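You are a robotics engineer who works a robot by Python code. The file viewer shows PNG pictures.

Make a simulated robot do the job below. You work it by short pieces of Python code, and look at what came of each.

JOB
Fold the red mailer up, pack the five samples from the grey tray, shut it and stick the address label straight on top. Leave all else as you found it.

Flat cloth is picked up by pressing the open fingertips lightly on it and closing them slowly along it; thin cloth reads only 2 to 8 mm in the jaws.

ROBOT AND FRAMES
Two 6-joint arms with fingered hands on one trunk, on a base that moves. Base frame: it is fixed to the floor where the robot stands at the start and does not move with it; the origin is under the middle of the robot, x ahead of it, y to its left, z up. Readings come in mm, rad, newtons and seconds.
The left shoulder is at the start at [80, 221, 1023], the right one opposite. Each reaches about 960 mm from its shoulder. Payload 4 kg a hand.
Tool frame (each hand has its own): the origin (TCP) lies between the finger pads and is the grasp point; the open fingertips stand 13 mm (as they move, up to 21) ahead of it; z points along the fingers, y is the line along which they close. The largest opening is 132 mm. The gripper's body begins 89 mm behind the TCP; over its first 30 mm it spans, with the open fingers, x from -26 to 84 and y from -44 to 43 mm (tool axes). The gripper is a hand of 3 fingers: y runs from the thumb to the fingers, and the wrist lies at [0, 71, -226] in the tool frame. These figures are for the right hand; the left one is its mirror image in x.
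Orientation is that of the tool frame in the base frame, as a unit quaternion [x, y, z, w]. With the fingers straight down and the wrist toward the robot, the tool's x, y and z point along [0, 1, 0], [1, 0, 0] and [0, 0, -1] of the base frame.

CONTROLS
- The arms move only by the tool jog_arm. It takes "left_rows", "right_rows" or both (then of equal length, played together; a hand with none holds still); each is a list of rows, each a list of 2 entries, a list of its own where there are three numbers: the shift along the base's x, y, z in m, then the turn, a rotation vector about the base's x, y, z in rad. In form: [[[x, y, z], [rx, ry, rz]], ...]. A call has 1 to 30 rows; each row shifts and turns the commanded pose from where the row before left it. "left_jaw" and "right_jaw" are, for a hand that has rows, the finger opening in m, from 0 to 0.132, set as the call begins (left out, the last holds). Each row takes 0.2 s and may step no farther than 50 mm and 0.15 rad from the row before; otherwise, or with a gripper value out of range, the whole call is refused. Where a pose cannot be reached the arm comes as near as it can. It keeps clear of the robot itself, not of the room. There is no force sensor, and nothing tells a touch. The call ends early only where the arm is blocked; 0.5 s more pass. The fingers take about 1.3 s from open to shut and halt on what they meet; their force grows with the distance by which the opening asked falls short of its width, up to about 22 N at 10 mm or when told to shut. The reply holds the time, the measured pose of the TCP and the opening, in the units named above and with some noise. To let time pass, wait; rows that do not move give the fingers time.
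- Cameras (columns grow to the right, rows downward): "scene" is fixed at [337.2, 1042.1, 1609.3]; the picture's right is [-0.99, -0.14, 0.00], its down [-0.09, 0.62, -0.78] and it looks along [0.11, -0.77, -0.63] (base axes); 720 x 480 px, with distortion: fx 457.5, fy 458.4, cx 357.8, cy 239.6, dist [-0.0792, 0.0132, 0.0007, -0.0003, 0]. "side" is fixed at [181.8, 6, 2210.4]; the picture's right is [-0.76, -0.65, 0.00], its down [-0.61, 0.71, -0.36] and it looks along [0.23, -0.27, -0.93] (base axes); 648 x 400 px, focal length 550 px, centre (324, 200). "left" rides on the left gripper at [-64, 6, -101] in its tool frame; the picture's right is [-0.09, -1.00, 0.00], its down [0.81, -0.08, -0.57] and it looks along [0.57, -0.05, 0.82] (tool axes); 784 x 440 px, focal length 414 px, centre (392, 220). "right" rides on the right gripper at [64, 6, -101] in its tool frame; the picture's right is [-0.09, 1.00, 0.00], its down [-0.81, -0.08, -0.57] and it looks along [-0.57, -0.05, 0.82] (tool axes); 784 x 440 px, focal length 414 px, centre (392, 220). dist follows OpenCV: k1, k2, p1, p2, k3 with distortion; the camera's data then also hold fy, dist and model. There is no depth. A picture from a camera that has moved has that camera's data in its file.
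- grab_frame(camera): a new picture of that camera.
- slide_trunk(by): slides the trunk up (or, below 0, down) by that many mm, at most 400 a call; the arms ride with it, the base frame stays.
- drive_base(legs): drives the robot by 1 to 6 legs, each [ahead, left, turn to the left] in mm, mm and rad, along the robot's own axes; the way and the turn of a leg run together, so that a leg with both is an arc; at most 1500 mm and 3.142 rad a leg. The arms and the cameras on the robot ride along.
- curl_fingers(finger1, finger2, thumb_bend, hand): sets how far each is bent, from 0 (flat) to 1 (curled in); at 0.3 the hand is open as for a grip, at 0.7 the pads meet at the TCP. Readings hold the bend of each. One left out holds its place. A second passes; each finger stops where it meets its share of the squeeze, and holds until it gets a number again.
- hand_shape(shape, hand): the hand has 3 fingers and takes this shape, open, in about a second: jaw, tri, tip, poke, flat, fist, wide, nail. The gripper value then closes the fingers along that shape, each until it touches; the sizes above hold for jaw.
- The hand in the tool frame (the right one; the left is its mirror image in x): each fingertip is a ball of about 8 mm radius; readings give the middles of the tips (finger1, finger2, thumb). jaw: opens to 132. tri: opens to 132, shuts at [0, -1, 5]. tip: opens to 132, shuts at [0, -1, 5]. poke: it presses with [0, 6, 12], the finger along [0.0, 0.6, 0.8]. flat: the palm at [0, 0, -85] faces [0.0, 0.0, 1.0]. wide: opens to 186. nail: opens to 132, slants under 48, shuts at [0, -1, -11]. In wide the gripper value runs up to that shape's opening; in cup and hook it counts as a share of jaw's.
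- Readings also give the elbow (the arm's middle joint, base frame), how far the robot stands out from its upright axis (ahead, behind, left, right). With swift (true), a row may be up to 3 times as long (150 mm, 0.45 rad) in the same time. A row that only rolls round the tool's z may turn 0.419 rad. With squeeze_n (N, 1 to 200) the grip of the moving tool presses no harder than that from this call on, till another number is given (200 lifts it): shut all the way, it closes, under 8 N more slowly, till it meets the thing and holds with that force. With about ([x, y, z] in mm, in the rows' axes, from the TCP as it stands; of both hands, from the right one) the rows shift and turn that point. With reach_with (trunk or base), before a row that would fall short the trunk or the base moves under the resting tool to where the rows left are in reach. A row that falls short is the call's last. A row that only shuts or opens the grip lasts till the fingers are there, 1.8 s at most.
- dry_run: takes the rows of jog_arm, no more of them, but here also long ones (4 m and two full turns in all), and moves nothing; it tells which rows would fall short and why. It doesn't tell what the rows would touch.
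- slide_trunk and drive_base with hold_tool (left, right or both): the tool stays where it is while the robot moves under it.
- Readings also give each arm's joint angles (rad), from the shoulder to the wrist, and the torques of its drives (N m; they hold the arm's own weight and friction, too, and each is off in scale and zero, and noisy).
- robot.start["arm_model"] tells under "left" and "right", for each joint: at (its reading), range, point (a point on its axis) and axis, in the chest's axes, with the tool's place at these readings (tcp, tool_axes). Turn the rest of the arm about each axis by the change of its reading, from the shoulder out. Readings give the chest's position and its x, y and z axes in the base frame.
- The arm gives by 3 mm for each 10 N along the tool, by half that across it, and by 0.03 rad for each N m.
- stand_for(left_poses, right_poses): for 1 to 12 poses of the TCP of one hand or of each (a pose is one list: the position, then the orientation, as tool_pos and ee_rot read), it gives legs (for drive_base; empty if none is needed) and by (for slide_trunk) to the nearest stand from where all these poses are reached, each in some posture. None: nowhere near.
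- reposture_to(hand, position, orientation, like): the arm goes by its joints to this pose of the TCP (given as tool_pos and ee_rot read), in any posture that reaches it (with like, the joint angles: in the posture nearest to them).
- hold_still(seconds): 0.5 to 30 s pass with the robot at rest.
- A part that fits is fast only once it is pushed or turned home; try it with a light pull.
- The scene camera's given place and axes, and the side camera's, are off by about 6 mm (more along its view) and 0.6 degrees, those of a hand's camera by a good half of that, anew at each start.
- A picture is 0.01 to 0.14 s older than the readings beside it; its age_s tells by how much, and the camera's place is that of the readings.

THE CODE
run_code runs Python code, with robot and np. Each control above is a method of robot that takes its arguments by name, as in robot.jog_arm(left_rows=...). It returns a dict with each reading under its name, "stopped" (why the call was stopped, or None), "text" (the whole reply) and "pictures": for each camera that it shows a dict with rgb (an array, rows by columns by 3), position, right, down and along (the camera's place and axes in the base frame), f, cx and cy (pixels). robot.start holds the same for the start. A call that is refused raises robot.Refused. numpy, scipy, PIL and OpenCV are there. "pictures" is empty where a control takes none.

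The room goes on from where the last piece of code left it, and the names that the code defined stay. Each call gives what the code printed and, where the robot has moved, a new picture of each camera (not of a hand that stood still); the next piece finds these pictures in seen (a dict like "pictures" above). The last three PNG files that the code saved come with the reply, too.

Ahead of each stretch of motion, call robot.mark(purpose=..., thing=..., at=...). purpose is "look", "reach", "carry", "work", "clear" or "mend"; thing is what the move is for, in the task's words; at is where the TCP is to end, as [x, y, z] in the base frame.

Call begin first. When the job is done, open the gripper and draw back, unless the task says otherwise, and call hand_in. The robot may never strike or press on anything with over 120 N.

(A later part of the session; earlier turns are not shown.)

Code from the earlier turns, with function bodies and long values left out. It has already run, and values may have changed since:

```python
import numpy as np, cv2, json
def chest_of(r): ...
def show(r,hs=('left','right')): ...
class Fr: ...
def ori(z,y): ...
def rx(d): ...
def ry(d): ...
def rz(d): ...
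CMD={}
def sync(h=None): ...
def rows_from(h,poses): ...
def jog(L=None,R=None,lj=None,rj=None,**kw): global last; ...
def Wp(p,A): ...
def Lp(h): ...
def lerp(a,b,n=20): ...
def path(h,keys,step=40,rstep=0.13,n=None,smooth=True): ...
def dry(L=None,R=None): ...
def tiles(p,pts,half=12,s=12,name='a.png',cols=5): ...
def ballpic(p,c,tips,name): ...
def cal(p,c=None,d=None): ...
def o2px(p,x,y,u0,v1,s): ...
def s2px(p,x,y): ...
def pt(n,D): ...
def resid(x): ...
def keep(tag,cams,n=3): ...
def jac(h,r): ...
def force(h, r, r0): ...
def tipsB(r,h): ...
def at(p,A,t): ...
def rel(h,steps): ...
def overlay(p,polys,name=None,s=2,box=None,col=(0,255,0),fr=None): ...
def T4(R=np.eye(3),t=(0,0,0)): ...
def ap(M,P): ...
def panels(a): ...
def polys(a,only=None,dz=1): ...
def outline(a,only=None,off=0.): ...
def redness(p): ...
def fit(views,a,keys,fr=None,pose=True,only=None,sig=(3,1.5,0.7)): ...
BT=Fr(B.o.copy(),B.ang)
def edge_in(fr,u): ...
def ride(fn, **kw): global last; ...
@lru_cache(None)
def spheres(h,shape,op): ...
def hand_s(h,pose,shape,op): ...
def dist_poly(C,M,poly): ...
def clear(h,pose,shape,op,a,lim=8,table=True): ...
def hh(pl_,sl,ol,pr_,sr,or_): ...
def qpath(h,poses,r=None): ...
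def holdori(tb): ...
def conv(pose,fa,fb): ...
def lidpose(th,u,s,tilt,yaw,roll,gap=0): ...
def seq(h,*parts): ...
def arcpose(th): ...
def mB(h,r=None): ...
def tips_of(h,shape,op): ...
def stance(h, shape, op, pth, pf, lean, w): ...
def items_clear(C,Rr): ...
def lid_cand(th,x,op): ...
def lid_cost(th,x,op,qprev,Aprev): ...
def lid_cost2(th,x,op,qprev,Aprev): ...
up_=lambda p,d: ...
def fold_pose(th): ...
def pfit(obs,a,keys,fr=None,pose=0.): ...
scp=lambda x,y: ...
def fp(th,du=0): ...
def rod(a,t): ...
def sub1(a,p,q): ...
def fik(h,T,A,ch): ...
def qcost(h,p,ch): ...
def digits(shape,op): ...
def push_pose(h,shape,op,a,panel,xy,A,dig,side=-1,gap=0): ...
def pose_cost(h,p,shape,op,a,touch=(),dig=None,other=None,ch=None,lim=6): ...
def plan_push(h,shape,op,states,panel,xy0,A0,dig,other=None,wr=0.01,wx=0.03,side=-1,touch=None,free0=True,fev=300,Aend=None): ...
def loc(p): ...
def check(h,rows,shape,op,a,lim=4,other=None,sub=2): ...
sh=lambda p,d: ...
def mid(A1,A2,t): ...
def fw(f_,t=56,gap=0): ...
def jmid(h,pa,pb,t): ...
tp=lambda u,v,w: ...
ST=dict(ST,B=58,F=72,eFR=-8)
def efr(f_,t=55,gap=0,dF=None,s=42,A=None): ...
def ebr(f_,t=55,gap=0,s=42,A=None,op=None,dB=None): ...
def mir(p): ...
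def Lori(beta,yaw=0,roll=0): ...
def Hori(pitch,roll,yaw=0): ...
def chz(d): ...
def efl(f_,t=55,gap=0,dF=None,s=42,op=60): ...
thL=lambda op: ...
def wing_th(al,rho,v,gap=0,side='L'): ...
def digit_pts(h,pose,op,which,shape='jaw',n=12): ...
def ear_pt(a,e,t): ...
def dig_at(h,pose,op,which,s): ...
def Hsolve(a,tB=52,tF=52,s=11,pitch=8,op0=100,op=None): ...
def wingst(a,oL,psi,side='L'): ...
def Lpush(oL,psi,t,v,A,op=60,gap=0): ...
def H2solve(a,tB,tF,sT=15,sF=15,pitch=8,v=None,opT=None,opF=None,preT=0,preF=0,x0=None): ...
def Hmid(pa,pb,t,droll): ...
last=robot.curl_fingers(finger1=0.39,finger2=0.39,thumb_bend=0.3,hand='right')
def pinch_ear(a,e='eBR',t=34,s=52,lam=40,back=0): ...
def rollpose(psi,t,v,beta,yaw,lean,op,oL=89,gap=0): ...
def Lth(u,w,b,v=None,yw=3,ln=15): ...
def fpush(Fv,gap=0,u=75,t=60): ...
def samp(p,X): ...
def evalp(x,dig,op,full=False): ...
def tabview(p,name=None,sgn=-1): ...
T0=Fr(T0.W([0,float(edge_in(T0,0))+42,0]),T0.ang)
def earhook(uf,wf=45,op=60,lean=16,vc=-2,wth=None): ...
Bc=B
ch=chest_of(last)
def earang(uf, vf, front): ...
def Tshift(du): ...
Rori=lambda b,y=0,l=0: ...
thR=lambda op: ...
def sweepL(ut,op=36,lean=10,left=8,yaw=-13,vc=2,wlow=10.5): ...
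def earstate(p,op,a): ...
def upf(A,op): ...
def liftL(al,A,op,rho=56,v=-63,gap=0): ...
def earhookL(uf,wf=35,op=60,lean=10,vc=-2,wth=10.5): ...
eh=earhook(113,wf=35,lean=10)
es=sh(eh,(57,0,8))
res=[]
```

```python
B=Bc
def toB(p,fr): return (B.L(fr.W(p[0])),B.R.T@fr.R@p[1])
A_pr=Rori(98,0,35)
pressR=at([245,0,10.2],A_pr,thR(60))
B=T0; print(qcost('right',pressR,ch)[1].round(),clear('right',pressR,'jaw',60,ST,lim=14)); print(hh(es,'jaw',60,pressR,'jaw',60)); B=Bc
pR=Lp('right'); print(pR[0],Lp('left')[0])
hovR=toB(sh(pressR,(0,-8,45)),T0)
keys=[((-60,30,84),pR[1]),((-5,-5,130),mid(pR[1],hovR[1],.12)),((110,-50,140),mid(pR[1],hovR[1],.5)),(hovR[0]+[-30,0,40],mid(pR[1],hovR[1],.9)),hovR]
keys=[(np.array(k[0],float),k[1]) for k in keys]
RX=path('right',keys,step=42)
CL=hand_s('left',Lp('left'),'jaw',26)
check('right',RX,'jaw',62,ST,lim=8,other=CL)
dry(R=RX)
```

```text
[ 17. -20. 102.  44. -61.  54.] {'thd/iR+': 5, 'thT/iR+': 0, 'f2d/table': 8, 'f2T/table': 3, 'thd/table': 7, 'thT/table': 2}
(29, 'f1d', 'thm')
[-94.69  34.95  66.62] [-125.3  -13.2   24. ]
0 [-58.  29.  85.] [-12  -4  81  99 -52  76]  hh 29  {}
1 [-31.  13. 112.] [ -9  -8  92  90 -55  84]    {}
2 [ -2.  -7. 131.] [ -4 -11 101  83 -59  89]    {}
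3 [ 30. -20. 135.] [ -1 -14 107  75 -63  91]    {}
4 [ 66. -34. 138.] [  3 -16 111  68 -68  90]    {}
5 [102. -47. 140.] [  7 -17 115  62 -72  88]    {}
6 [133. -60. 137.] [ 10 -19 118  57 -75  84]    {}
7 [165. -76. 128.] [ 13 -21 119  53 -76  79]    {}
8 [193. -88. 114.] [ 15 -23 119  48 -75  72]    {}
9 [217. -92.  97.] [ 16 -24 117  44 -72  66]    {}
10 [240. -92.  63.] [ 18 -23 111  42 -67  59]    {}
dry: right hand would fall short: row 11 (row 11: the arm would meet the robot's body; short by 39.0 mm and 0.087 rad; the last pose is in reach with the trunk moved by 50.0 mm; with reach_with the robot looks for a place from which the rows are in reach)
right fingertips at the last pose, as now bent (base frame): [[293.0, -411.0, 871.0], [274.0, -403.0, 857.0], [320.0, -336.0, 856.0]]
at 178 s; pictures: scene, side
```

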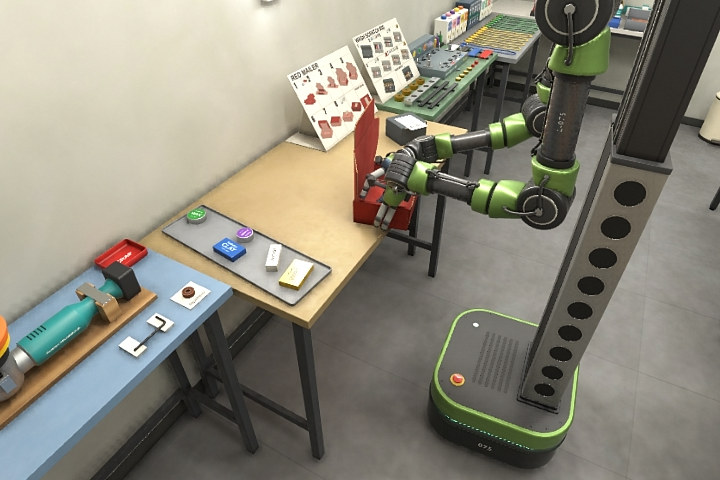

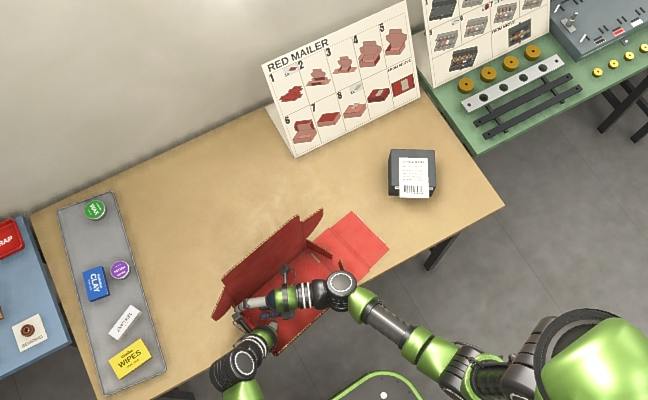

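```python
B=T0
A_hk=ori([-.2,.92,-.33],[.93,.1,-.3])
def hookR(al,A,rho=128,v=-56,gap=0): return at(wing_th(al,rho,v,gap,'R'),A,thR(60))
A_up=ori([-.42,.72,-.55],[.85,.1,-.5])
def rollR(psi,t,v,beta,yaw,lean,op=60,oL=89,gap=0):
    a=wingst(ST,oL,psi,'R'); return push_pose('right','jaw',op,a,'iR',(-v,t),Rori(beta,yaw,lean),'th',gap=gap),a
Rtests=[sh(pressR,(0,-8,45)),pressR,at([254,-100,20],mid(A_pr,A_hk,.6),thR(60)),at([254,-104,-20],A_hk,thR(60)),hookR(0,A_hk),hookR(45,mid(A_hk,A_up,.5)),hookR(88,A_up),rollR(24,50,-14,52,3,15)[0],rollR(129,50,-14,89,3,15)[0],(np.array([120.5,-12,26]),Rori(90,0,17))]
Ltests=[sh(es,(0,0,70)),es,eh,stance('left','jaw',50,(-75,5),(0,5),12,10)]
for p in Rtests: print(p[0].round(),clear('right',p,'jaw',60,ST,lim=8))
for back,up in ((0,0),(80,0),(130,0),(130,40)):
    d=B.R@np.array([0,-back,0.])+[0,0,up]; c2=(ch[0]+d,ch[1]); print('== back',back,'up',up)
    for h,TT in (('right',Rtests),('left',Ltests)):
        print(h,[qcost(h,p,c2)[1].round().astype(int).tolist() for p in TT])
    rowsW=[(Wp(*p)[0]-d,Wp(*p)[1]) for p in Rtests]
    t=robot.dry_run(right_rows=rows_from('right',[Wp(*loc(RX[2]))]+rowsW))['text']; print(t.split('\n')[0][:400])
B=Bc
```

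```text
[283. -13.  63.] {}
[283.  -5.  18.] {'thd/iR+': 5, 'thT/iR+': 0, 'f2T/table': 3, 'thd/table': 7, 'thT/table': 2}
[ 293. -103.   16.] {}
[ 292. -104.  -31.] {}
[289. -56. -19.] {'thm/iR+': -3, 'thd/iR-': -9, 'thT/iR-': 0, 'f1T/table': 8}
[257. -55.  71.] {}
[172. -55. 111.] {}
[144. -10. 112.] {}
[112. -17.  56.] {'f1T/eBR+': 8, 'f1d/eFR-': 0, 'f1d/eFR+': 0, 'f1T/eFR+': 1, 'f2m/eFR-': 5, 'f2d/eFR-': -1, 'f2T/eFR-': -4}
[120. -12.  26.] {'f1T/eBR-': 5, 'f1m/eFR-': 8, 'f1d/eFR-': 8, 'f1T/eFR-': 8, 'f2d/eFR-': 5, 'f2T/eFR-': 3, 'f2T/oR+': 8}
== back 0 up 0
right [[18, -23, 111, 42, -67, 59], [17, -20, 102, 44, -61, 54], [58, -30, 94, 69, -89, 3], [68, -17, 62, 72, -102, -21], [54, -15, 64, 83, -93, -15], [46, -25, 94, 84, -92, 15], [23, -30, 106, 88, -77, 36], [17, -9, 98, 78, -94, 73], [-11, -11, 105, 36, -69, 100], [-10, -11, 100, 37, -66, 92]]
left [[-43, 15, 86, -23, -104, -57], [-43, 15, 74, -22, -94, -52], [-37, 10, 79, -23, -92, -58], [-32, 10, 76, -37, -99, -53]]
right hand would fall short: row 2, 4, 5, 6, 7, 8, 9 (row 2: the arm would meet the robot's body; short by 8.0 mm and 0.035 rad; another posture of the arm reaches the last pose; with reach_with the robot looks for a place from which the rows are in reach)
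== back 80 up 0
right [[15, -11, 102, 40, -67, 63], [15, -9, 92, 43, -61, 58], [39, -22, 89, 75, -74, 12], [47, -10, 56, 87, -88, -17], [39, -6, 56, 93, -82, -14], [34, -16, 87, 88, -81, 19], [18, -18, 99, 87, -72, 40], [15, 4, 85, 78, -92, 73], [-7, 1, 93, 37, -71, 96], [-6, 1, 88, 38, -68, 89]]
left [[-38, 26, 69, -23, -98, -59], [-38, 28, 54, -23, -86, -54], [-33, 23, 61, -23, -85, -60], [-28, 24, 57, -37, -93, -52]]
every row is in reach
== back 130 up 0
right [[14, -3, 94, 40, -66, 64], [14, -1, 84, 42, -60, 59], [33, -16, 85, 76, -68, 15], [39, -4, 51, 93, -82, -17], [33, 1, 48, 96, -77, -15], [30, -9, 81, 89, -77, 20], [16, -11, 93, 87, -70, 41], [14, 12, 74, 78, -90, 71], [-6, 8, 84, 38, -70, 94], [-5, 9, 78, 39, -67, 86]]
left [[-36, 35, 55, -23, -91, -60], [-36, 40, 34, -23, -77, -53], [-31, 33, 45, -23, -78, -60], [-26, 35, 37, -37, -85, -49]]
every row is in reach
== back 130 up 40
right [[14, -2, 87, 42, -61, 59], [14, 1, 75, 45, -55, 53], [33, -13, 75, 79, -67, 7], [39, 9, 21, 95, -83, -33], [33, 13, 21, 100, -80, -31], [30, -6, 71, 91, -77, 13], [16, -9, 84, 90, -70, 34], [14, 13, 65, 78, -89, 63], [-6, 9, 76, 40, -65, 89], [-5, 10, 69, 42, -62, 81]]
left [[-36, 37, 45, -23, -84, -56], [-36, 44, 21, -25, -68, -49], [-31, 40, 26, -25, -67, -54], [-26, 41, 21, -39, -76, -42]]
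every row is in reach
at 178 s; pictures: scene, side
```

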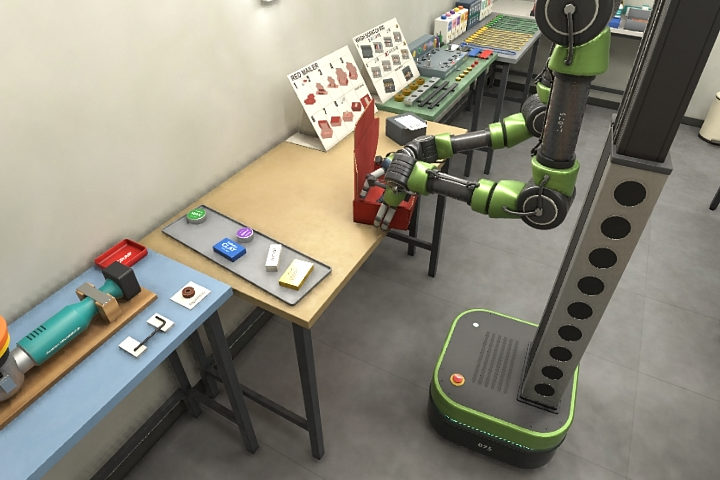

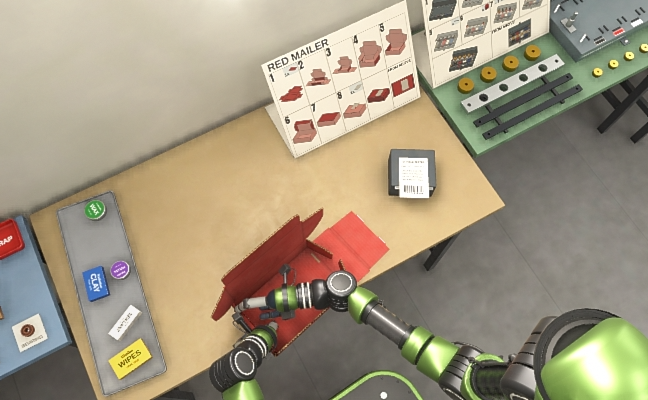

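```python
for du in (-70,-100,-130):
    B=Tshift(du); print('== du',du,BT.L(B.o).round())
    for h,TT in (('right',Rtests),('left',Ltests+[(np.array([-120.5,-12,24.]),Lori(90,0,17))])):
        print(h,[qcost(h,p,ch)[1].round().astype(int).tolist() for p in TT])
    t=robot.dry_run(right_rows=rows_from('right',[RX[2]]+[Wp(*p) for p in Rtests]))['text']; print(t.split('\n')[0][:400])
B=Bc
```

```text
== du -70 [ -80. -173.    0.]
right [[0, -24, 112, 35, -55, 75], [0, -21, 102, 38, -50, 70], [29, -36, 96, 82, -64, 6], [47, -23, 65, 88, -88, -22], [32, -21, 67, 98, -77, -17], [24, -30, 96, 93, -72, 14], [-1, -31, 107, 94, -53, 35], [5, -10, 99, 78, -82, 75], [-23, -7, 101, 30, -63, 110], [-21, -7, 96, 32, -59, 103]]
left [[-36, 9, 94, -23, -104, -64], [-36, 9, 83, -23, -93, -60], [-29, 5, 86, -23, -90, -66], [-23, 6, 82, -38, -95, -61], [9, -3, 92, 43, -87, 66]]
right hand would fall short: row 4, 5, 6, 7, 8 (row 4: the arm would meet the robot's body; short by 38.0 mm and 0.157 rad; another posture of the arm reaches the last pose; with reach_with the robot looks for a place from which the rows are in reach)
== du -100 [-110. -171.    0.]
right [[-8, -23, 111, 30, -51, 83], [-7, -21, 102, 34, -46, 78], [9, -37, 96, 91, -46, 7], [29, -25, 66, 102, -75, -24], [18, -22, 68, 108, -67, -20], [12, -31, 97, 98, -61, 12], [-11, -30, 106, 97, -43, 34], [-1, -10, 98, 78, -76, 77], [-27, -5, 99, 28, -60, 115], [-26, -5, 94, 30, -57, 107]]
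left [[-33, 7, 97, -23, -103, -68], [-33, 6, 86, -23, -92, -63], [-25, 3, 88, -23, -89, -70], [-19, 4, 83, -38, -93, -64], [14, -2, 90, 43, -90, 62]]
right hand would fall short: row 5, 6, 7 (row 5: the arm would meet the robot's body; short by 44.0 mm and 0.262 rad; another posture of the arm reaches the last pose; with reach_with the robot looks for a place from which the rows are in reach)
== du -130 [-140. -168.    0.]
right [[-15, -22, 110, 25, -49, 91], [-14, -19, 101, 28, -43, 86], [-12, -37, 96, 105, -28, 3], [2, -26, 66, 125, -60, -31], [3, -22, 68, 122, -58, -26], [-1, -31, 97, 105, -50, 9], [-20, -29, 105, 100, -34, 33], [-6, -9, 98, 78, -71, 78], [-31, -2, 97, 26, -59, 119], [-30, -3, 92, 28, -55, 112]]
left [[-29, 5, 99, -23, -102, -71], [-29, 4, 88, -23, -91, -67], [-21, 2, 90, -22, -87, -74], [-15, 3, 85, -39, -90, -67], [18, 0, 88, 43, -93, 59]]
every row is in reach
at 178 s; pictures: scene, side
```

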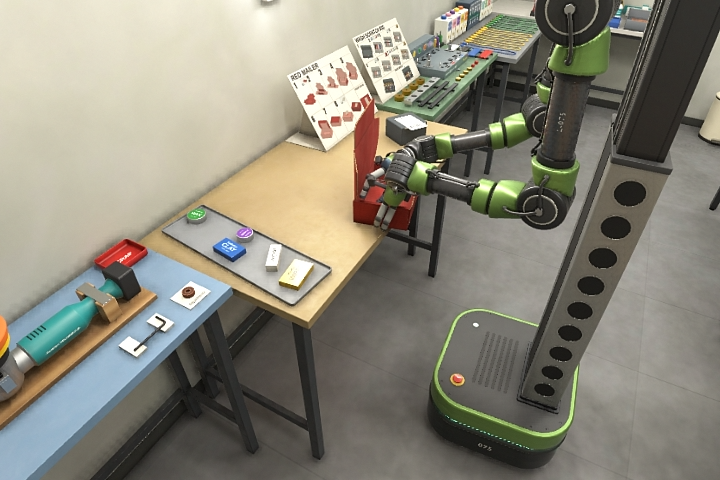

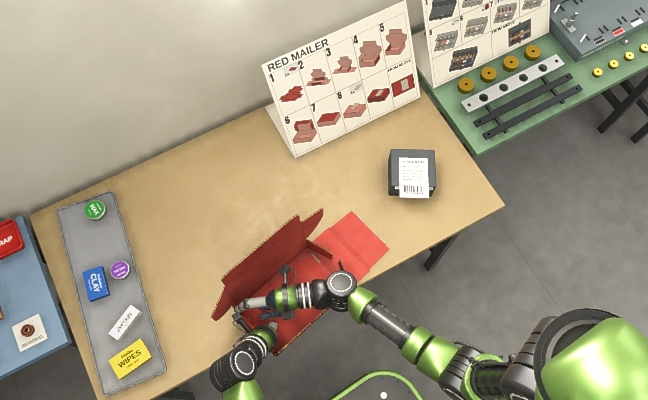

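```python
B=Bc
robot.mark(purpose='clear',thing='red mailer',at=RX[6][0].round().tolist())
pL=Lp('left'); print(pL[0],mB('left')[0])
Lc=[Wp(pL[0]+[2.5,0,0],pL[1]),Wp(pL[0]+[5,0,0],pL[1])]
jog(L=Lc,R=RX[:7])
robot.mark(purpose='reach',thing='right side wall of the red mailer',at=Wp(*hovR)[0].round().tolist())
ride(robot.drive_base,legs=[[-85,5,0]],hold_tool='left')
sync(); show(last); print(mB('left'),mB('right')[0]); print(tipsB(last,'left'))
```

```text
[-125.3  -13.2   24. ] [-127.8   -11.87   23.39]
left n 7 at [-123.1  -13.    24.1] err [-2.8  0.2  0.1] rot err [0.002, 0.001, -0.005] w 25.8
right n 7 at [131.8 -60.1 136.8] err [-1.5  0.3 -0.6] rot err [-0.005, -0.003, 0.006] w 63.1
["left joints allow a turn about the tool's z of: [5.061, -0.873]", "right joints allow a turn about the tool's z of: [1.047, -1.222]"]
stopped None [-122.3    38.9    -0.29] [('left', array([-0.4,  0.4, -0.2])), ('right', array([-0.9,  0.9,  0.2]))]
t 183.8 stopped None base [-122.3, 38.9, -0.286] chest [-120.3, 36.7, 1463.6]
left [424.1, -22.0, 824.2] [0.11, 0.983, -0.016, 0.148] w 25.8 jaw [0.62, 0.62, 0.62] tips [[-12.4, 21.1, 4.8], [12.5, 21.1, 5.8], [0.0, -21.8, 4.2]]
   q [-0.147, 0.038, 0.0, 1.499, 0.679, -1.183, 1.52] tau [-0.72, 8.5, -0.65, 8.7, 0.38, 0.16, 0.01]
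right [265.2, -240.0, 938.0] [0.93, -0.272, 0.23, -0.096] w 63.1 jaw [0.51, 0.51, 0.51] tips [[12.1, 40.6, 5.0], [-12.5, 39.9, 5.0], [0.0, -40.5, 4.3]]
   q [0.175, -0.335, 0.0, 2.068, 0.998, -1.307, 1.47] tau [0.36, 0.99, -0.86, 8.37, 0.58, -0.04, -0.53]
(array([-120.73,  -12.78,   23.79]), array([[-0.09, -1.  ,  0.03],
       [-0.95,  0.1 ,  0.29],
       [-0.29,  0.  , -0.96]])) [ 115.6  -142.86  137.59]
[[-140.5    2.4   22.9]
 [-142.7  -20.9   14.6]
 [ -98.9  -13.6   19.7]]
at 184 s; pictures: scene, right, left, side
```

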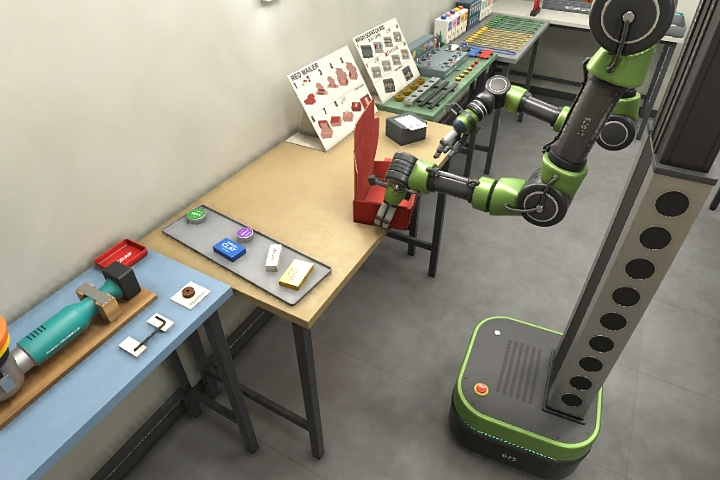

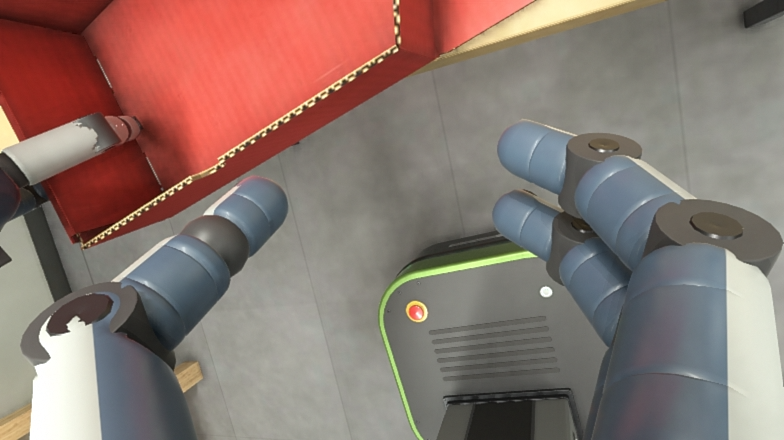

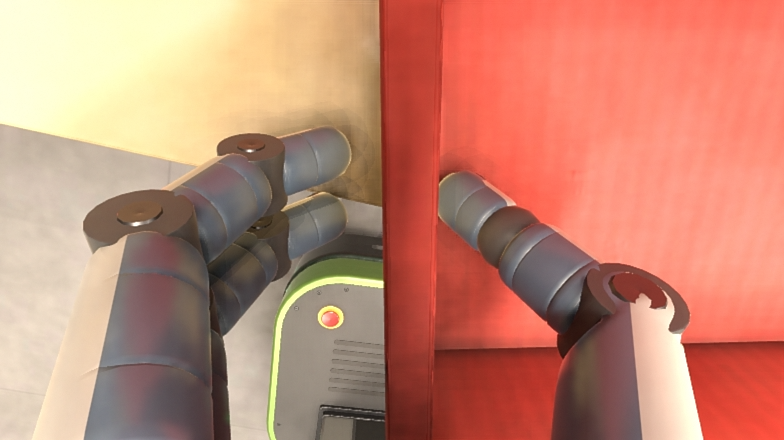

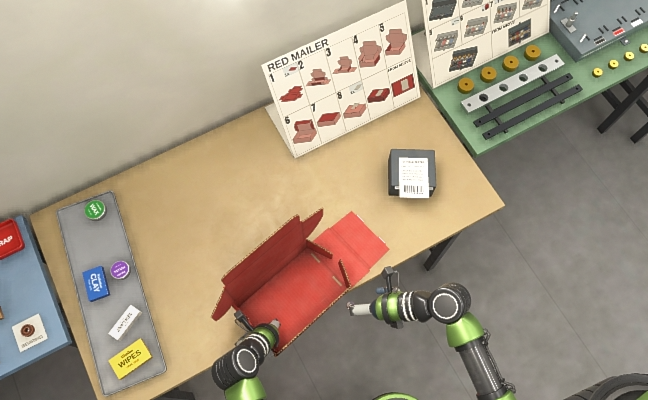

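```python
B=T0
robot.mark(purpose='carry',thing='red mailer',at=B.W([-120.5,-12,24]).round().tolist())
pR=Lp('right'); hov=sh(pressR,(0,-8,45))
RX=path('right',[(np.array([225,-70,115.]),mid(pR[1],hov[1],.55)),hov],step=30)
print(len(RX),[loc(p)[0].round() for p in RX], Lp('left')[0])
r_a=last
jog(R=RX[:2],lj=0)
print(force('left',last,r_a))
A_now=Lp('left')[1]; yawerr=np.degrees(np.arctan2(-A_now[1,1],-A_now[0,1])); print(yawerr)
LX=path('left',[(np.array([-120.5,-12.5,24.3]),rz(-yawerr)@A_now)],n=len(RX)-2)
jog(L=LX,R=RX[2:])
print(force('left',last,r_a)); print(tipsB(last,'left'))
V=keep('T0a',['side','scene','right','left'])
F_,a_=fit([V['side'],V['scene']],ST,['B','lid','dL'],only=['oR','iR','lid','tuck','dR','dL'])
overlay(V['side'],polys(a_),'o1.png',4,(190,180,420,380),fr=F_);
overlay(V['right'],polys(a_),'o2.png',2,fr=F_);
```

```text
6 [array([198., -87., 130.]), array([218., -74., 119.]), array([237., -61., 107.]), array([254., -46.,  93.]), array([269., -30.,  78.]), array([283., -13.,  63.])] [-85.68 -36.64  23.79]
left n 2 at [-87.1 -37.6  24.3] err [-1.4 -0.9  0.5] rot err [0.002, 0.001, 0.0] w 5.3
right n 2 at [218.2 -76.7 120. ] err [ 0.1 -2.4  1. ] rot err [0.004, 0.004, 0.001] w 63.1
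["left joints allow a turn about the tool's z of: [5.061, -1.047]", "right joints allow a turn about the tool's z of: [1.047, -1.396]"]
[ 0.3 -0.2  0.2]
10.445801412380186
left n 4 at [-121.2  -12.2   24.4] err [-0.7  0.3  0.1] rot err [0.0, 0.0, 0.004] w 5.8
right n 4 at [283.  -14.6  62.4] err [-0.1 -1.3 -0.4] rot err [-0.001, -0.0, -0.002] w 63.1
["left joints allow a turn about the tool's z of: [4.712, -1.396]", "right joints allow a turn about the tool's z of: [1.047, -4.712]"]
[-0.1 -0.3  2.4]
[[-131.4    1.    23.1]
 [-129.5  -22.1   15.4]
 [-110.6  -10.4   21.6]]
fit [-2.1  8.3] yaw 4.71 {'B': np.float64(89.6), 'lid': np.float64(0.3), 'dL': np.float64(21.6)} -220.8
at 186 s; pictures: scene, right, left, side, o1.png, o2.png
```

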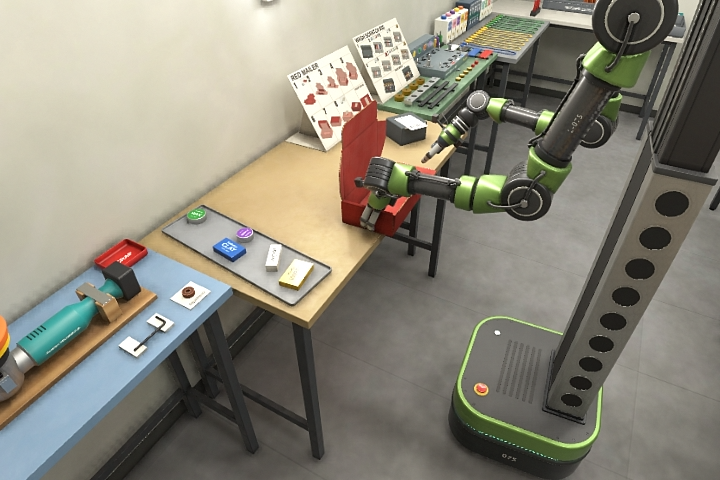

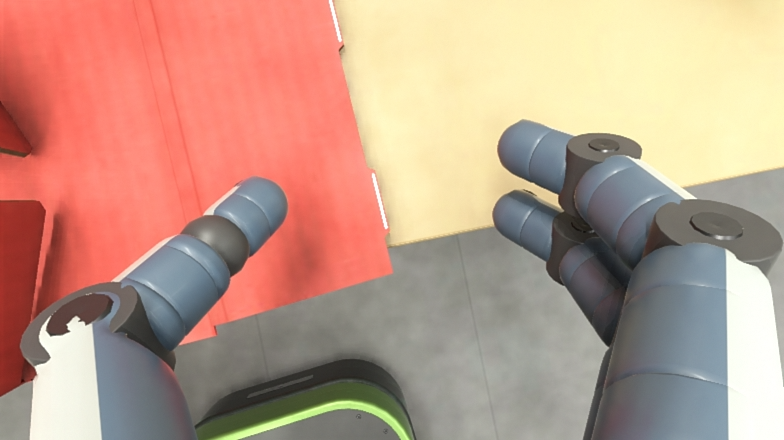

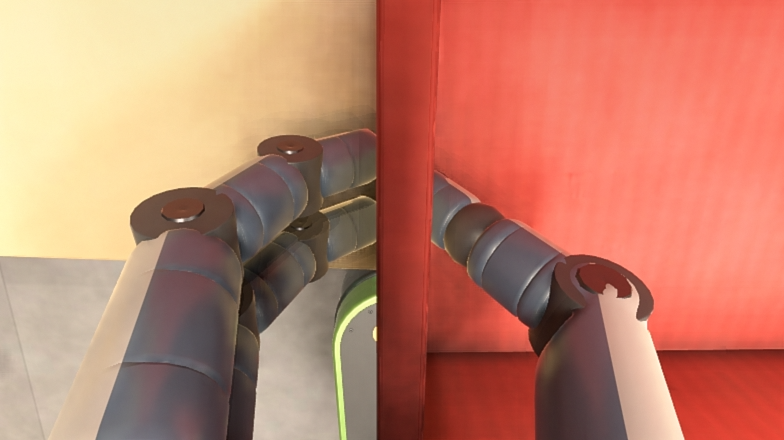

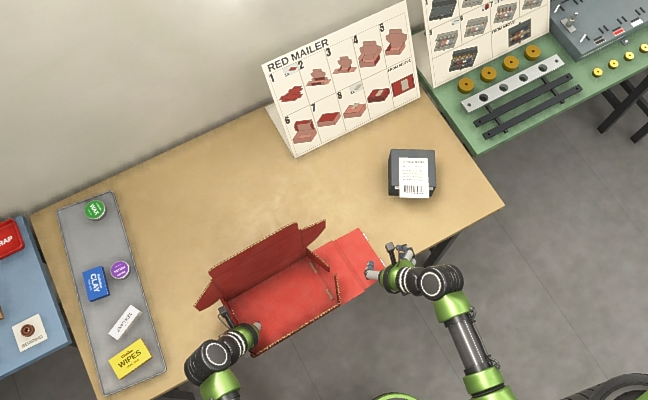

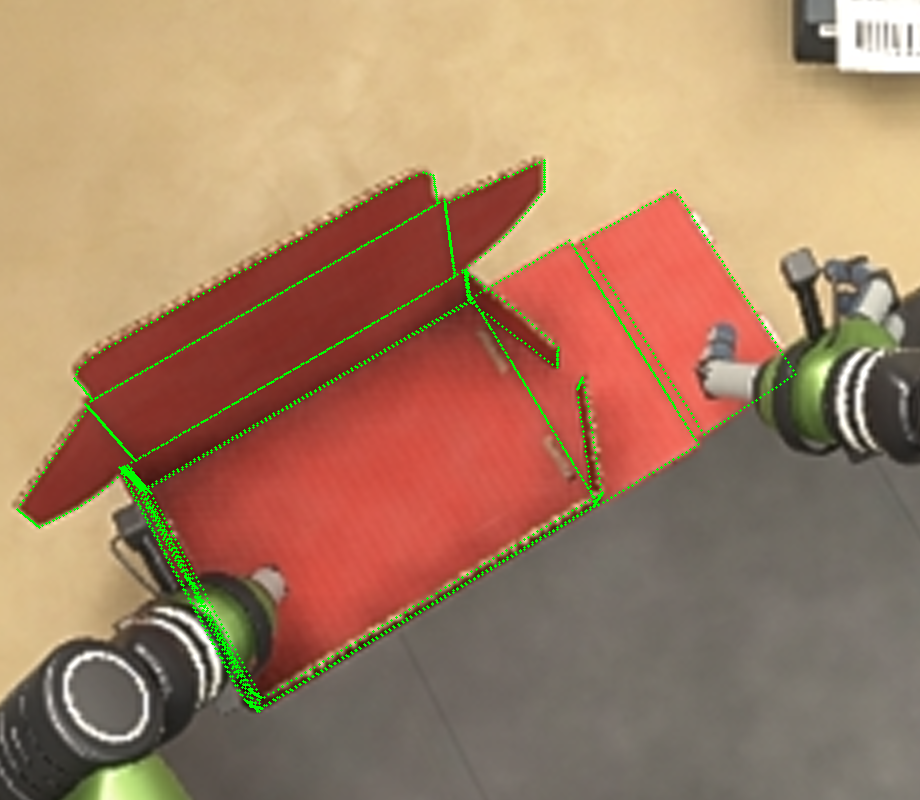

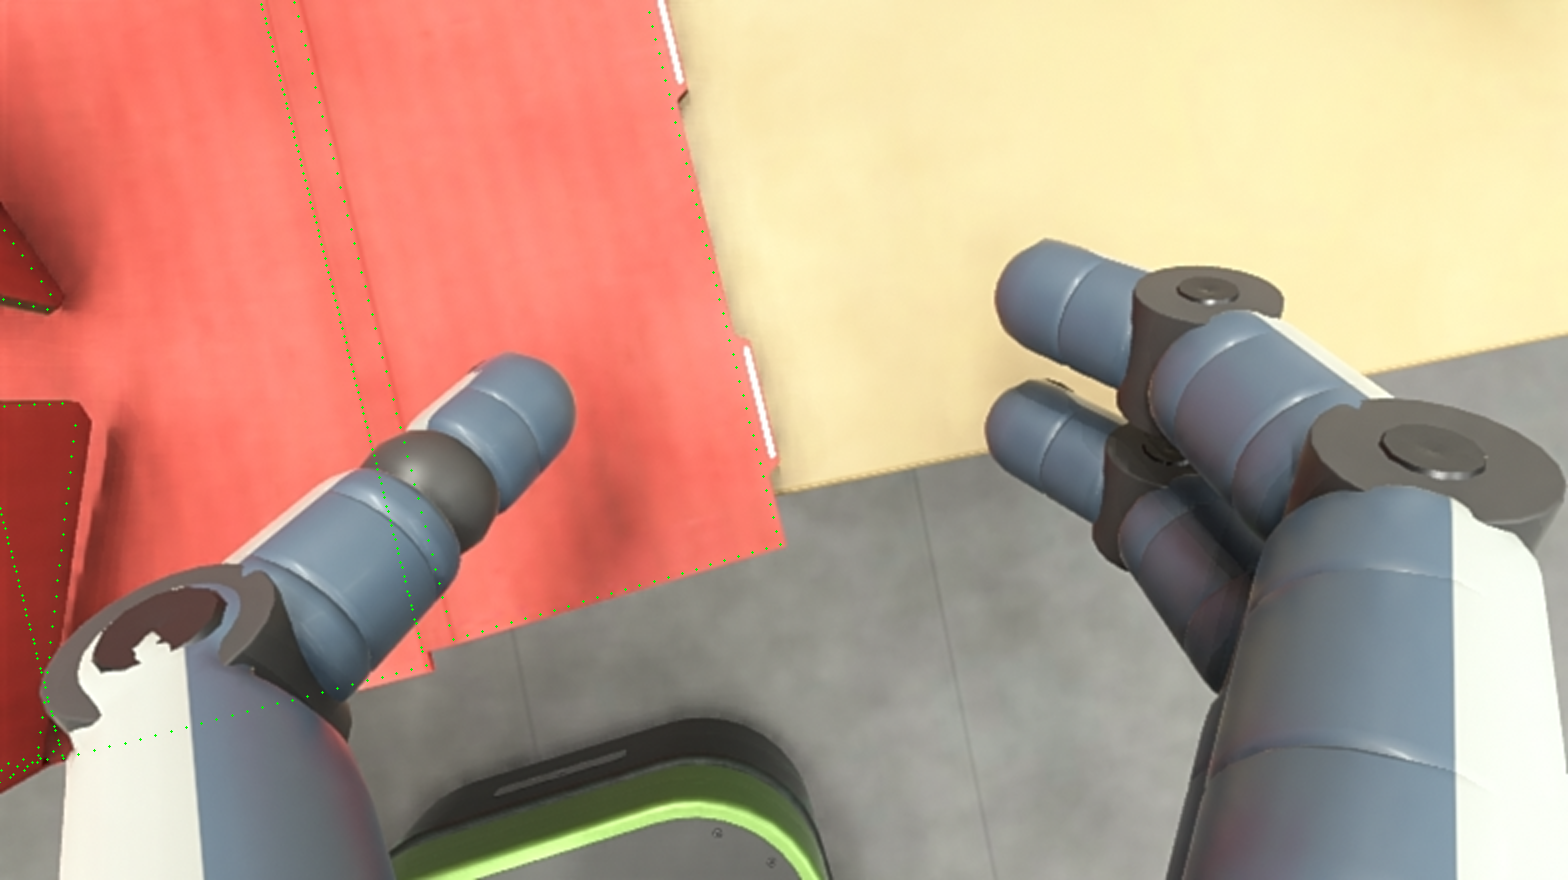

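```python
pw,Aw=CMD['left']
tgtL=(T0.W(F_.L(pw)),T0.R@F_.R.T@Aw); print(loc(tgtL)[0])
LX=lerp(CMD['left'],tgtL,2)[1:]
RX=[Wp(*sh(pressR,(0,-5,30))),Wp(*sh(pressR,(0,-2,14)))]
jog(L=LX,R=RX)
rR0=last
V=keep('T0b',['side','scene','right'])
F_,a_=fit([V['side'],V['scene']],ST,['B','lid'],only=['oR','iR','lid','tuck','dR','dL'])
F2_,a2_=fit([V['right']],ST,[],fr=F_,only=['oR','iR'],sig=(1.5,0.7))
overlay(V['side'],polys(a_),'o1.png',4,(190,180,420,380),fr=F_);
overlay(V['right'],polys(a_),'o2.png',2,fr=F_);
print([round(edge_in(F_,u)) for u in (-123,0,123,180,278)])
```

```text
[-119.68  -10.98   24.3 ]
left n 2 at [-120.1  -12.6   24.8] err [-0.5 -1.6  0.5] rot err [0.001, 0.001, -0.0] w 5.8
right n 2 at [283.3  -8.9  30.5] err [ 0.2 -1.6 -1.3] rot err [-0.001, -0.0, -0.002] w 63.1
["left joints allow a turn about the tool's z of: [4.538, -1.396]", "right joints allow a turn about the tool's z of: [1.222, -4.712]"]
fit [-0.3  0.2] yaw -0.33 {'B': np.float64(89.2), 'lid': np.float64(1.0)} -228.9
fit [ 2.1 -1.4] yaw 0.18 {} -33.4
[-48, -42, -36, -33, -28]
at 187 s; pictures: scene, right, left, side, o1.png, o2.png
```

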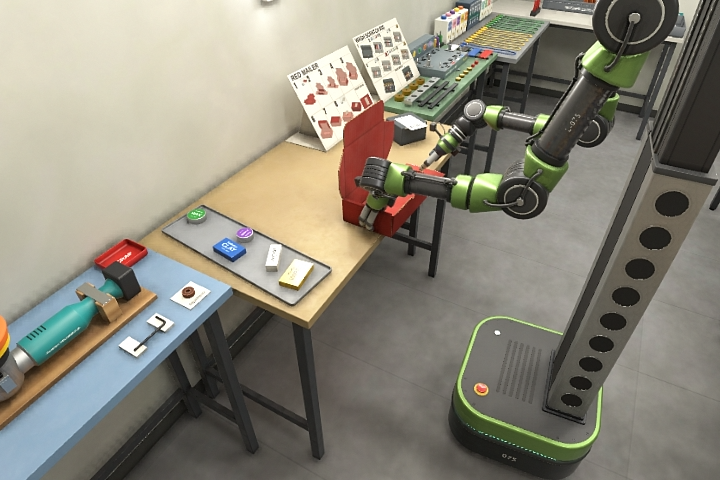

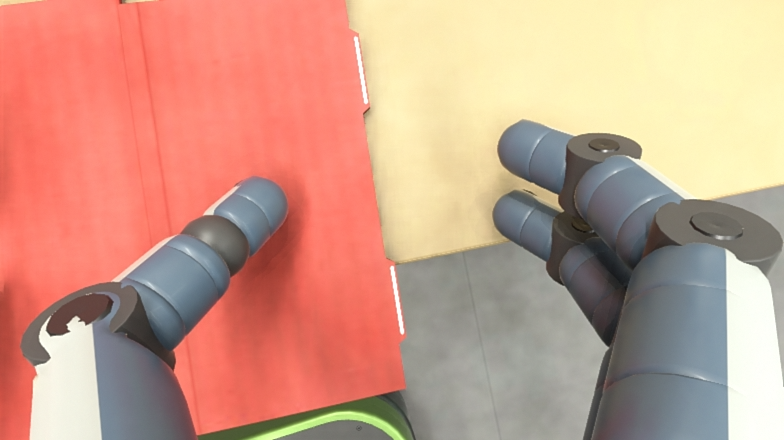

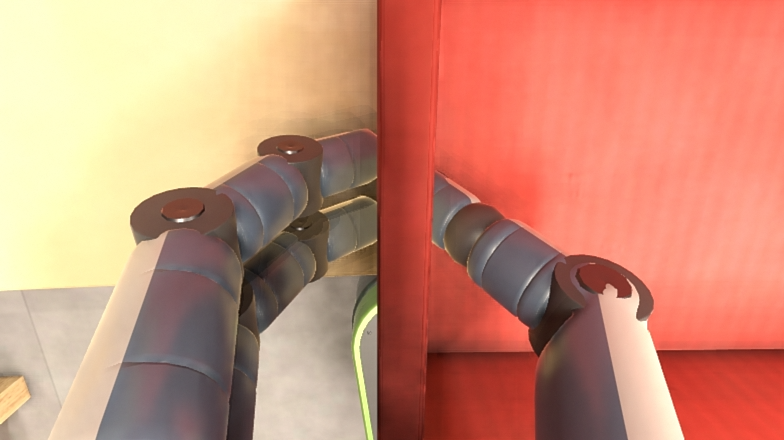

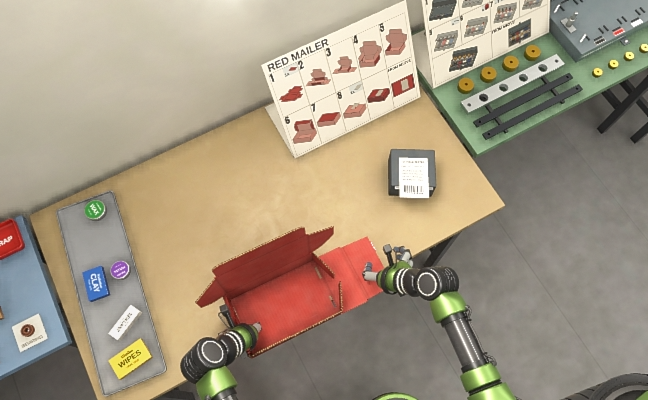

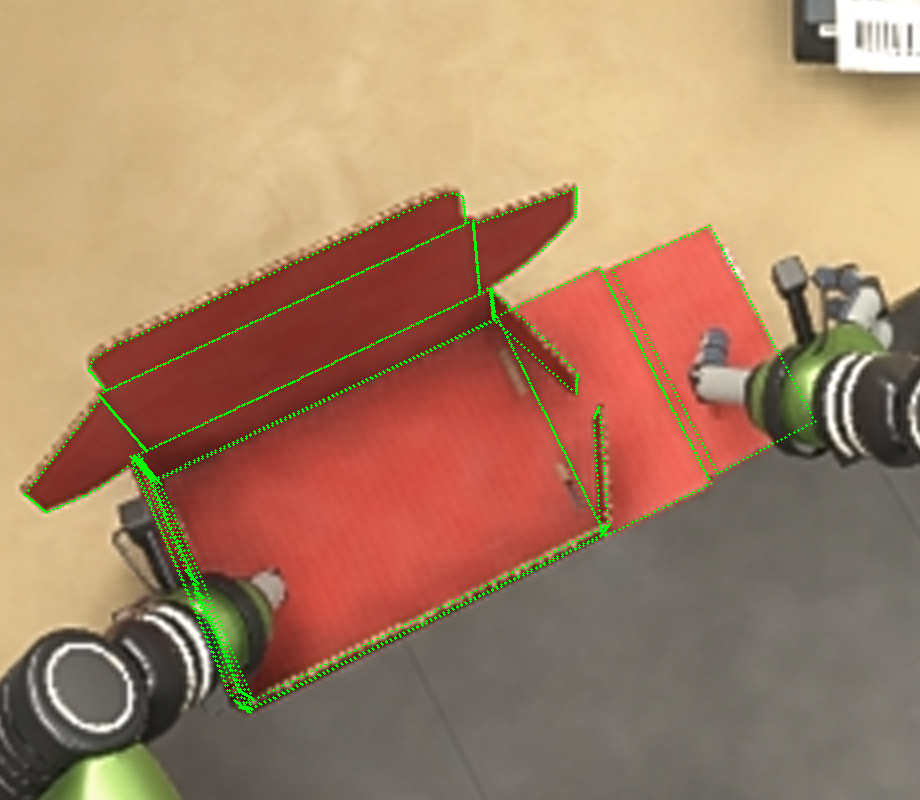

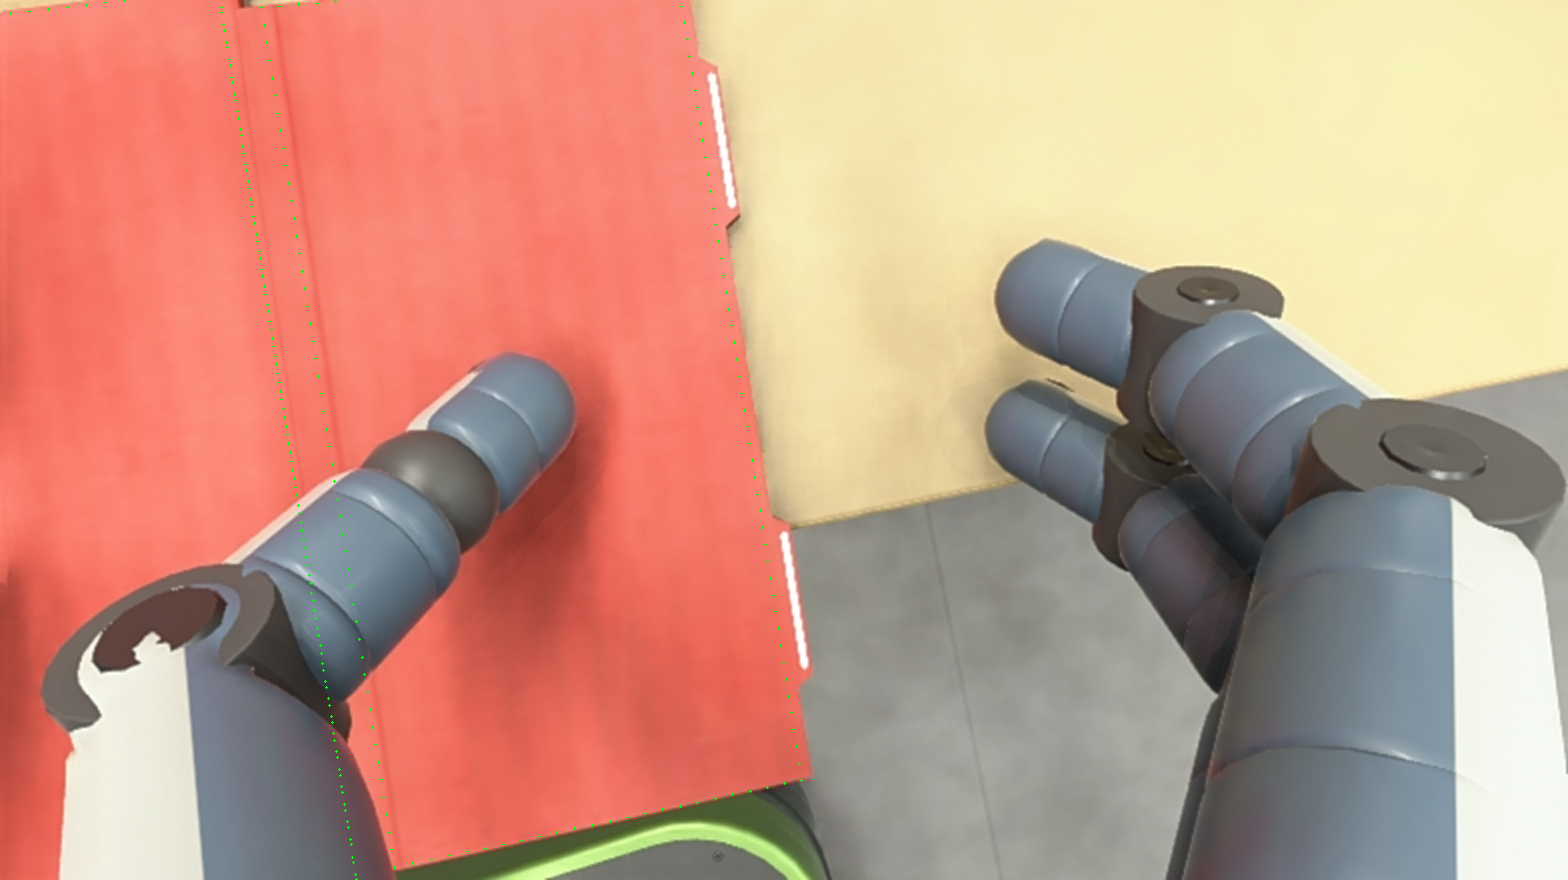

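```python
B=Fr(F_.W([1,-0.6,0]),F_.ang+np.radians(0.1)); ch=chest_of(last)
eh=earhook(113,wf=35,lean=10); es=sh(eh,(57,0,8)); tl=np.degrees(np.arcsin((rx(-10)@eh[1])[2,1])); print(tl)
def Aroll(t,l0=17): th_=np.radians(180-180*t); return rx(l0+(10-l0)*t)@ry(-tl*t)@ori([0,0,-1],[np.cos(th_),np.sin(th_),0])
pL=Lp('left')
keys=[(pL[0]+[0,-3,40],pL[1]),(np.array([-112,-25,105.]),Aroll(.1)),(np.array([-55,-32,128.]),Aroll(.36)),(np.array([25,-28,130.]),Aroll(.64)),(np.array([100,-14,115.]),Aroll(.9)),sh(es,(0,0,58))]
LX=path('left',keys,step=40,rstep=0.145)
pressRc=sh(pressR,(0,0,-2.6))
CR=hand_s('right',pressRc,'jaw',62)
check('left',LX,'jaw',60,ST,lim=12,other=CR); dry(L=LX)
```

```text
19.500000000000004
0 [-120.  -14.   63.] [ -2   9  84  42 -86  73]    {}
1 [-117.  -19.   91.] [ -2   9  89  41 -94  71]    {}
2 [-111.  -26.  106.] [  -3   10   91   40 -101   68]    {}
3 [-105.  -28.  112.] [  -4   11   91   39 -106   62]    {}
4 [-97. -30. 117.] [  -5   12   90   37 -110   57]    {}
5 [-86. -31. 122.] [  -7   14   89   35 -114   52]    {}
6 [-74. -31. 125.] [  -9   15   89   33 -118   46]    {}
7 [-62. -32. 127.] [ -11   16   87   30 -121   40]    {}
8 [-51. -32. 128.] [ -13   17   86   27 -123   34]    {}
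9 [-39. -32. 129.] [ -15   18   85   23 -125   26]    {}
10 [-26. -32. 129.] [ -17   19   84   19 -126   19]    {}
11 [-13. -31. 130.] [ -19   20   83   15 -127   12]    {}
12 [  0. -31. 130.] [ -21   21   82   10 -127    4]    {}
13 [ 13. -29. 130.] [ -23   22   81    6 -127   -3]    {}
14 [ 26. -28. 130.] [ -25   22   80    1 -126  -11]    {}
15 [ 39. -26. 129.] [ -27   23   79   -3 -124  -18]    {}
16 [ 53. -24. 127.] [ -29   23   78   -7 -122  -25]    {}
17 [ 67. -22. 125.] [ -31   24   77  -10 -119  -31]    {}
18 [ 80. -20. 121.] [ -33   24   76  -14 -116  -38]    {}
19 [ 92. -17. 118.] [ -34   25   74  -16 -112  -44]    {}
20 [104. -12. 113.] [ -35   25   73  -19 -107  -50]    {}
21 [119.  -6. 104.] [ -37   26   70  -21 -102  -55]    {}
22 [132.  -1.  93.] [-38  26  67 -23 -95 -59]    {}
dry: left hand would fall short: row 7, 8, 9, 10, 11, 12, 13, 14, 15, 16, 17 (row 7: joint 5 at its end (1 is at the shoulder); short by 9.0 mm and 0.105 rad; another posture of the arm reaches the last pose; with reach_with the robot looks for a place from which the rows are in reach)
left fingertips at the last pose, as now bent (base frame): [[355.0, -241.0, 891.0], [378.0, -250.0, 894.0], [375.0, -228.0, 888.0]]
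at 187 s; pictures: scene, side
```

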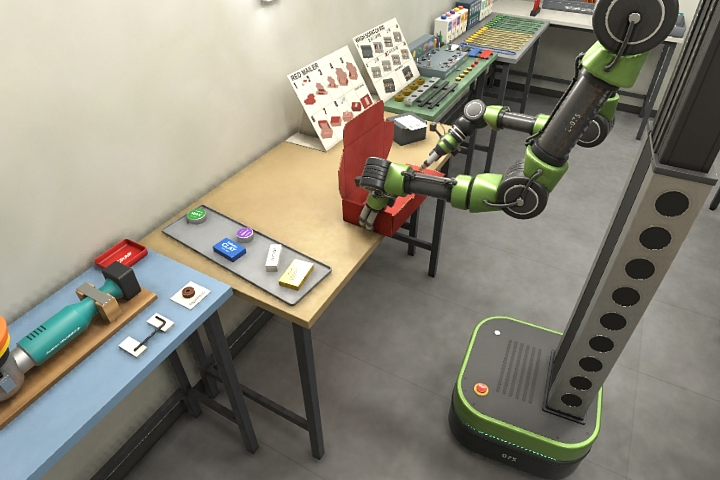

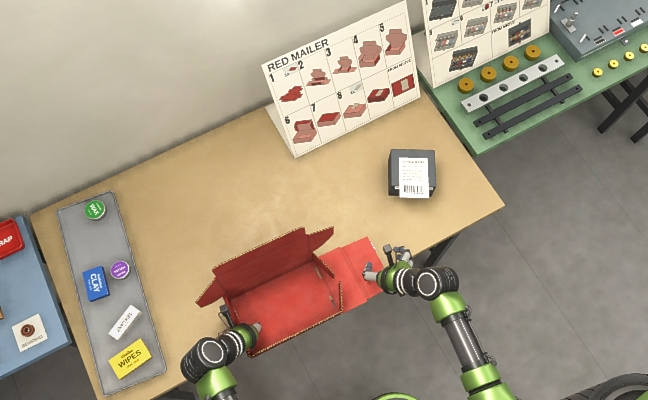

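```python
def Aroll(t,l0=17,ex=20): th_=np.radians(180-180*t); return rx(l0+(10-l0)*t+ex*np.sin(np.pi*t))@ry(-tl*t)@ori([0,0,-1],[np.cos(th_),np.sin(th_),0])
keys=[(pL[0]+[0,-3,40],pL[1]),(np.array([-112,-15,103.]),Aroll(.1)),(np.array([-55,-8,118.]),Aroll(.36)),(np.array([25,-3,120.]),Aroll(.64)),(np.array([100,0,110.]),Aroll(.9)),sh(es,(0,0,58))]
LX=path('left',keys,step=40,rstep=0.145)
check('left',LX,'jaw',60,ST,lim=12,other=CR); dry(L=LX)
```

```text
0 [-120.  -14.   63.] [ -2   9  85  42 -86  73]    {}
1 [-117.  -15.   89.] [ -2   8  90  41 -91  69]    {}
2 [-112.  -15.  103.] [ -3   8  92  40 -95  64]    {}
3 [-106.  -15.  107.] [ -4   8  93  38 -98  58]    {}
4 [-98. -14. 111.] [  -5    8   93   35 -100   52]    {}
5 [-88. -12. 113.] [  -7    8   94   32 -102   46]    {}
6 [-77. -11. 116.] [  -9    9   94   29 -104   40]    {}
7 [-66.  -9. 117.] [ -11    9   94   26 -105   34]    {}
8 [-54.  -8. 118.] [ -13    9   94   23 -106   27]    {}
9 [-43.  -7. 119.] [ -15   10   93   19 -107   22]    {}
10 [-31.  -6. 119.] [ -17   11   92   15 -108   16]    {}
11 [-17.  -5. 119.] [ -19   12   91   10 -109   10]    {}
12 [ -4.  -4. 120.] [ -22   13   90    6 -110    4]    {}
13 [  9.  -4. 120.] [ -24   14   89    1 -110   -2]    {}
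14 [ 22.  -3. 120.] [ -26   15   88   -3 -110   -8]    {}
15 [ 36.  -2. 120.] [ -28   16   86   -6 -109  -14]    {}
16 [ 50.  -2. 119.] [ -30   17   84  -10 -109  -21]    {}
17 [ 64.  -1. 117.] [ -31   19   82  -13 -108  -28]    {}
18 [ 78.  -1. 115.] [ -33   20   79  -16 -107  -34]    {}
19 [ 90.  -0. 112.] [ -34   22   77  -18 -105  -41]    {}
20 [102.   0. 109.] [ -36   23   74  -21 -103  -47]    {}
21 [119.  -0. 102.] [-37  25  71 -22 -99 -53]    {}
22 [132.  -1.  93.] [-38  26  67 -23 -95 -59]    {}
dry: every row is in reach
at 187 s; pictures: scene, side
```

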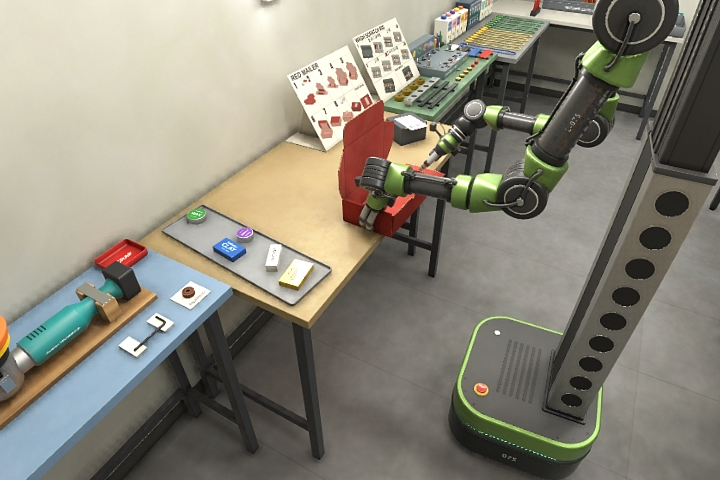

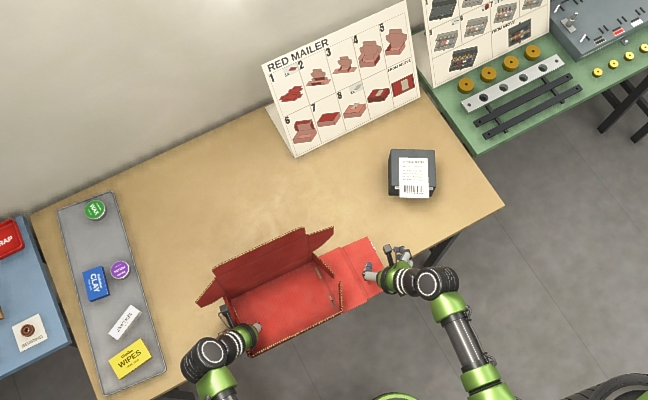

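```python
robot.mark(purpose='reach',thing='right ears of the red mailer',at=LX[-1][0].round().tolist())
jog(L=[CMD['left']]*2+LX,R=[Wp(*sh(pressR,(0,0,3))),Wp(*pressRc)],lj=60)
print(force('right',last,rR0)); print(tipsB(last,'right'),tipsB(last,'left'))
V=keep('E1',['side','scene','left','right'])
F_,a_=fit([V['side'],V['scene']],ST,['B','lid'],only=['oR','iR','lid','tuck','dR','dL'])
overlay(V['left'],polys(ST),'o1.png',2);
overlay(V['right'],polys(ST),'o2.png',2);
```

```text
left n 25 at [131.5  -0.6  92.8] err [-1. -0. -0.] rot err [-0.007, -0.0, -0.004] w 59.1
right n 25 at [283.7  -5.3  20.7] err [ 0.6 -0.   5.5] rot err [0.011, 0.018, 0.003] w 63.8
["left joints allow a turn about the tool's z of: [1.745, -4.189]", "right joints allow a turn about the tool's z of: [4.189, -6.283]"]
[ -1.2   1.9 -13.4]
[[324.7   4.2  27.6]
 [323.8 -15.7  13.2]
 [243.3   0.6  13.1]] [[168.2 -13.7  98.2]
 [169.1  10.  101.8]
 [ 95.8   2.2  77. ]]
fit [-0.8 -0.6] yaw -0.27 {'B': np.float64(89.2), 'lid': np.float64(1.6)} -237.5
at 194 s; pictures: scene, right, left, side, o1.png, o2.png
```

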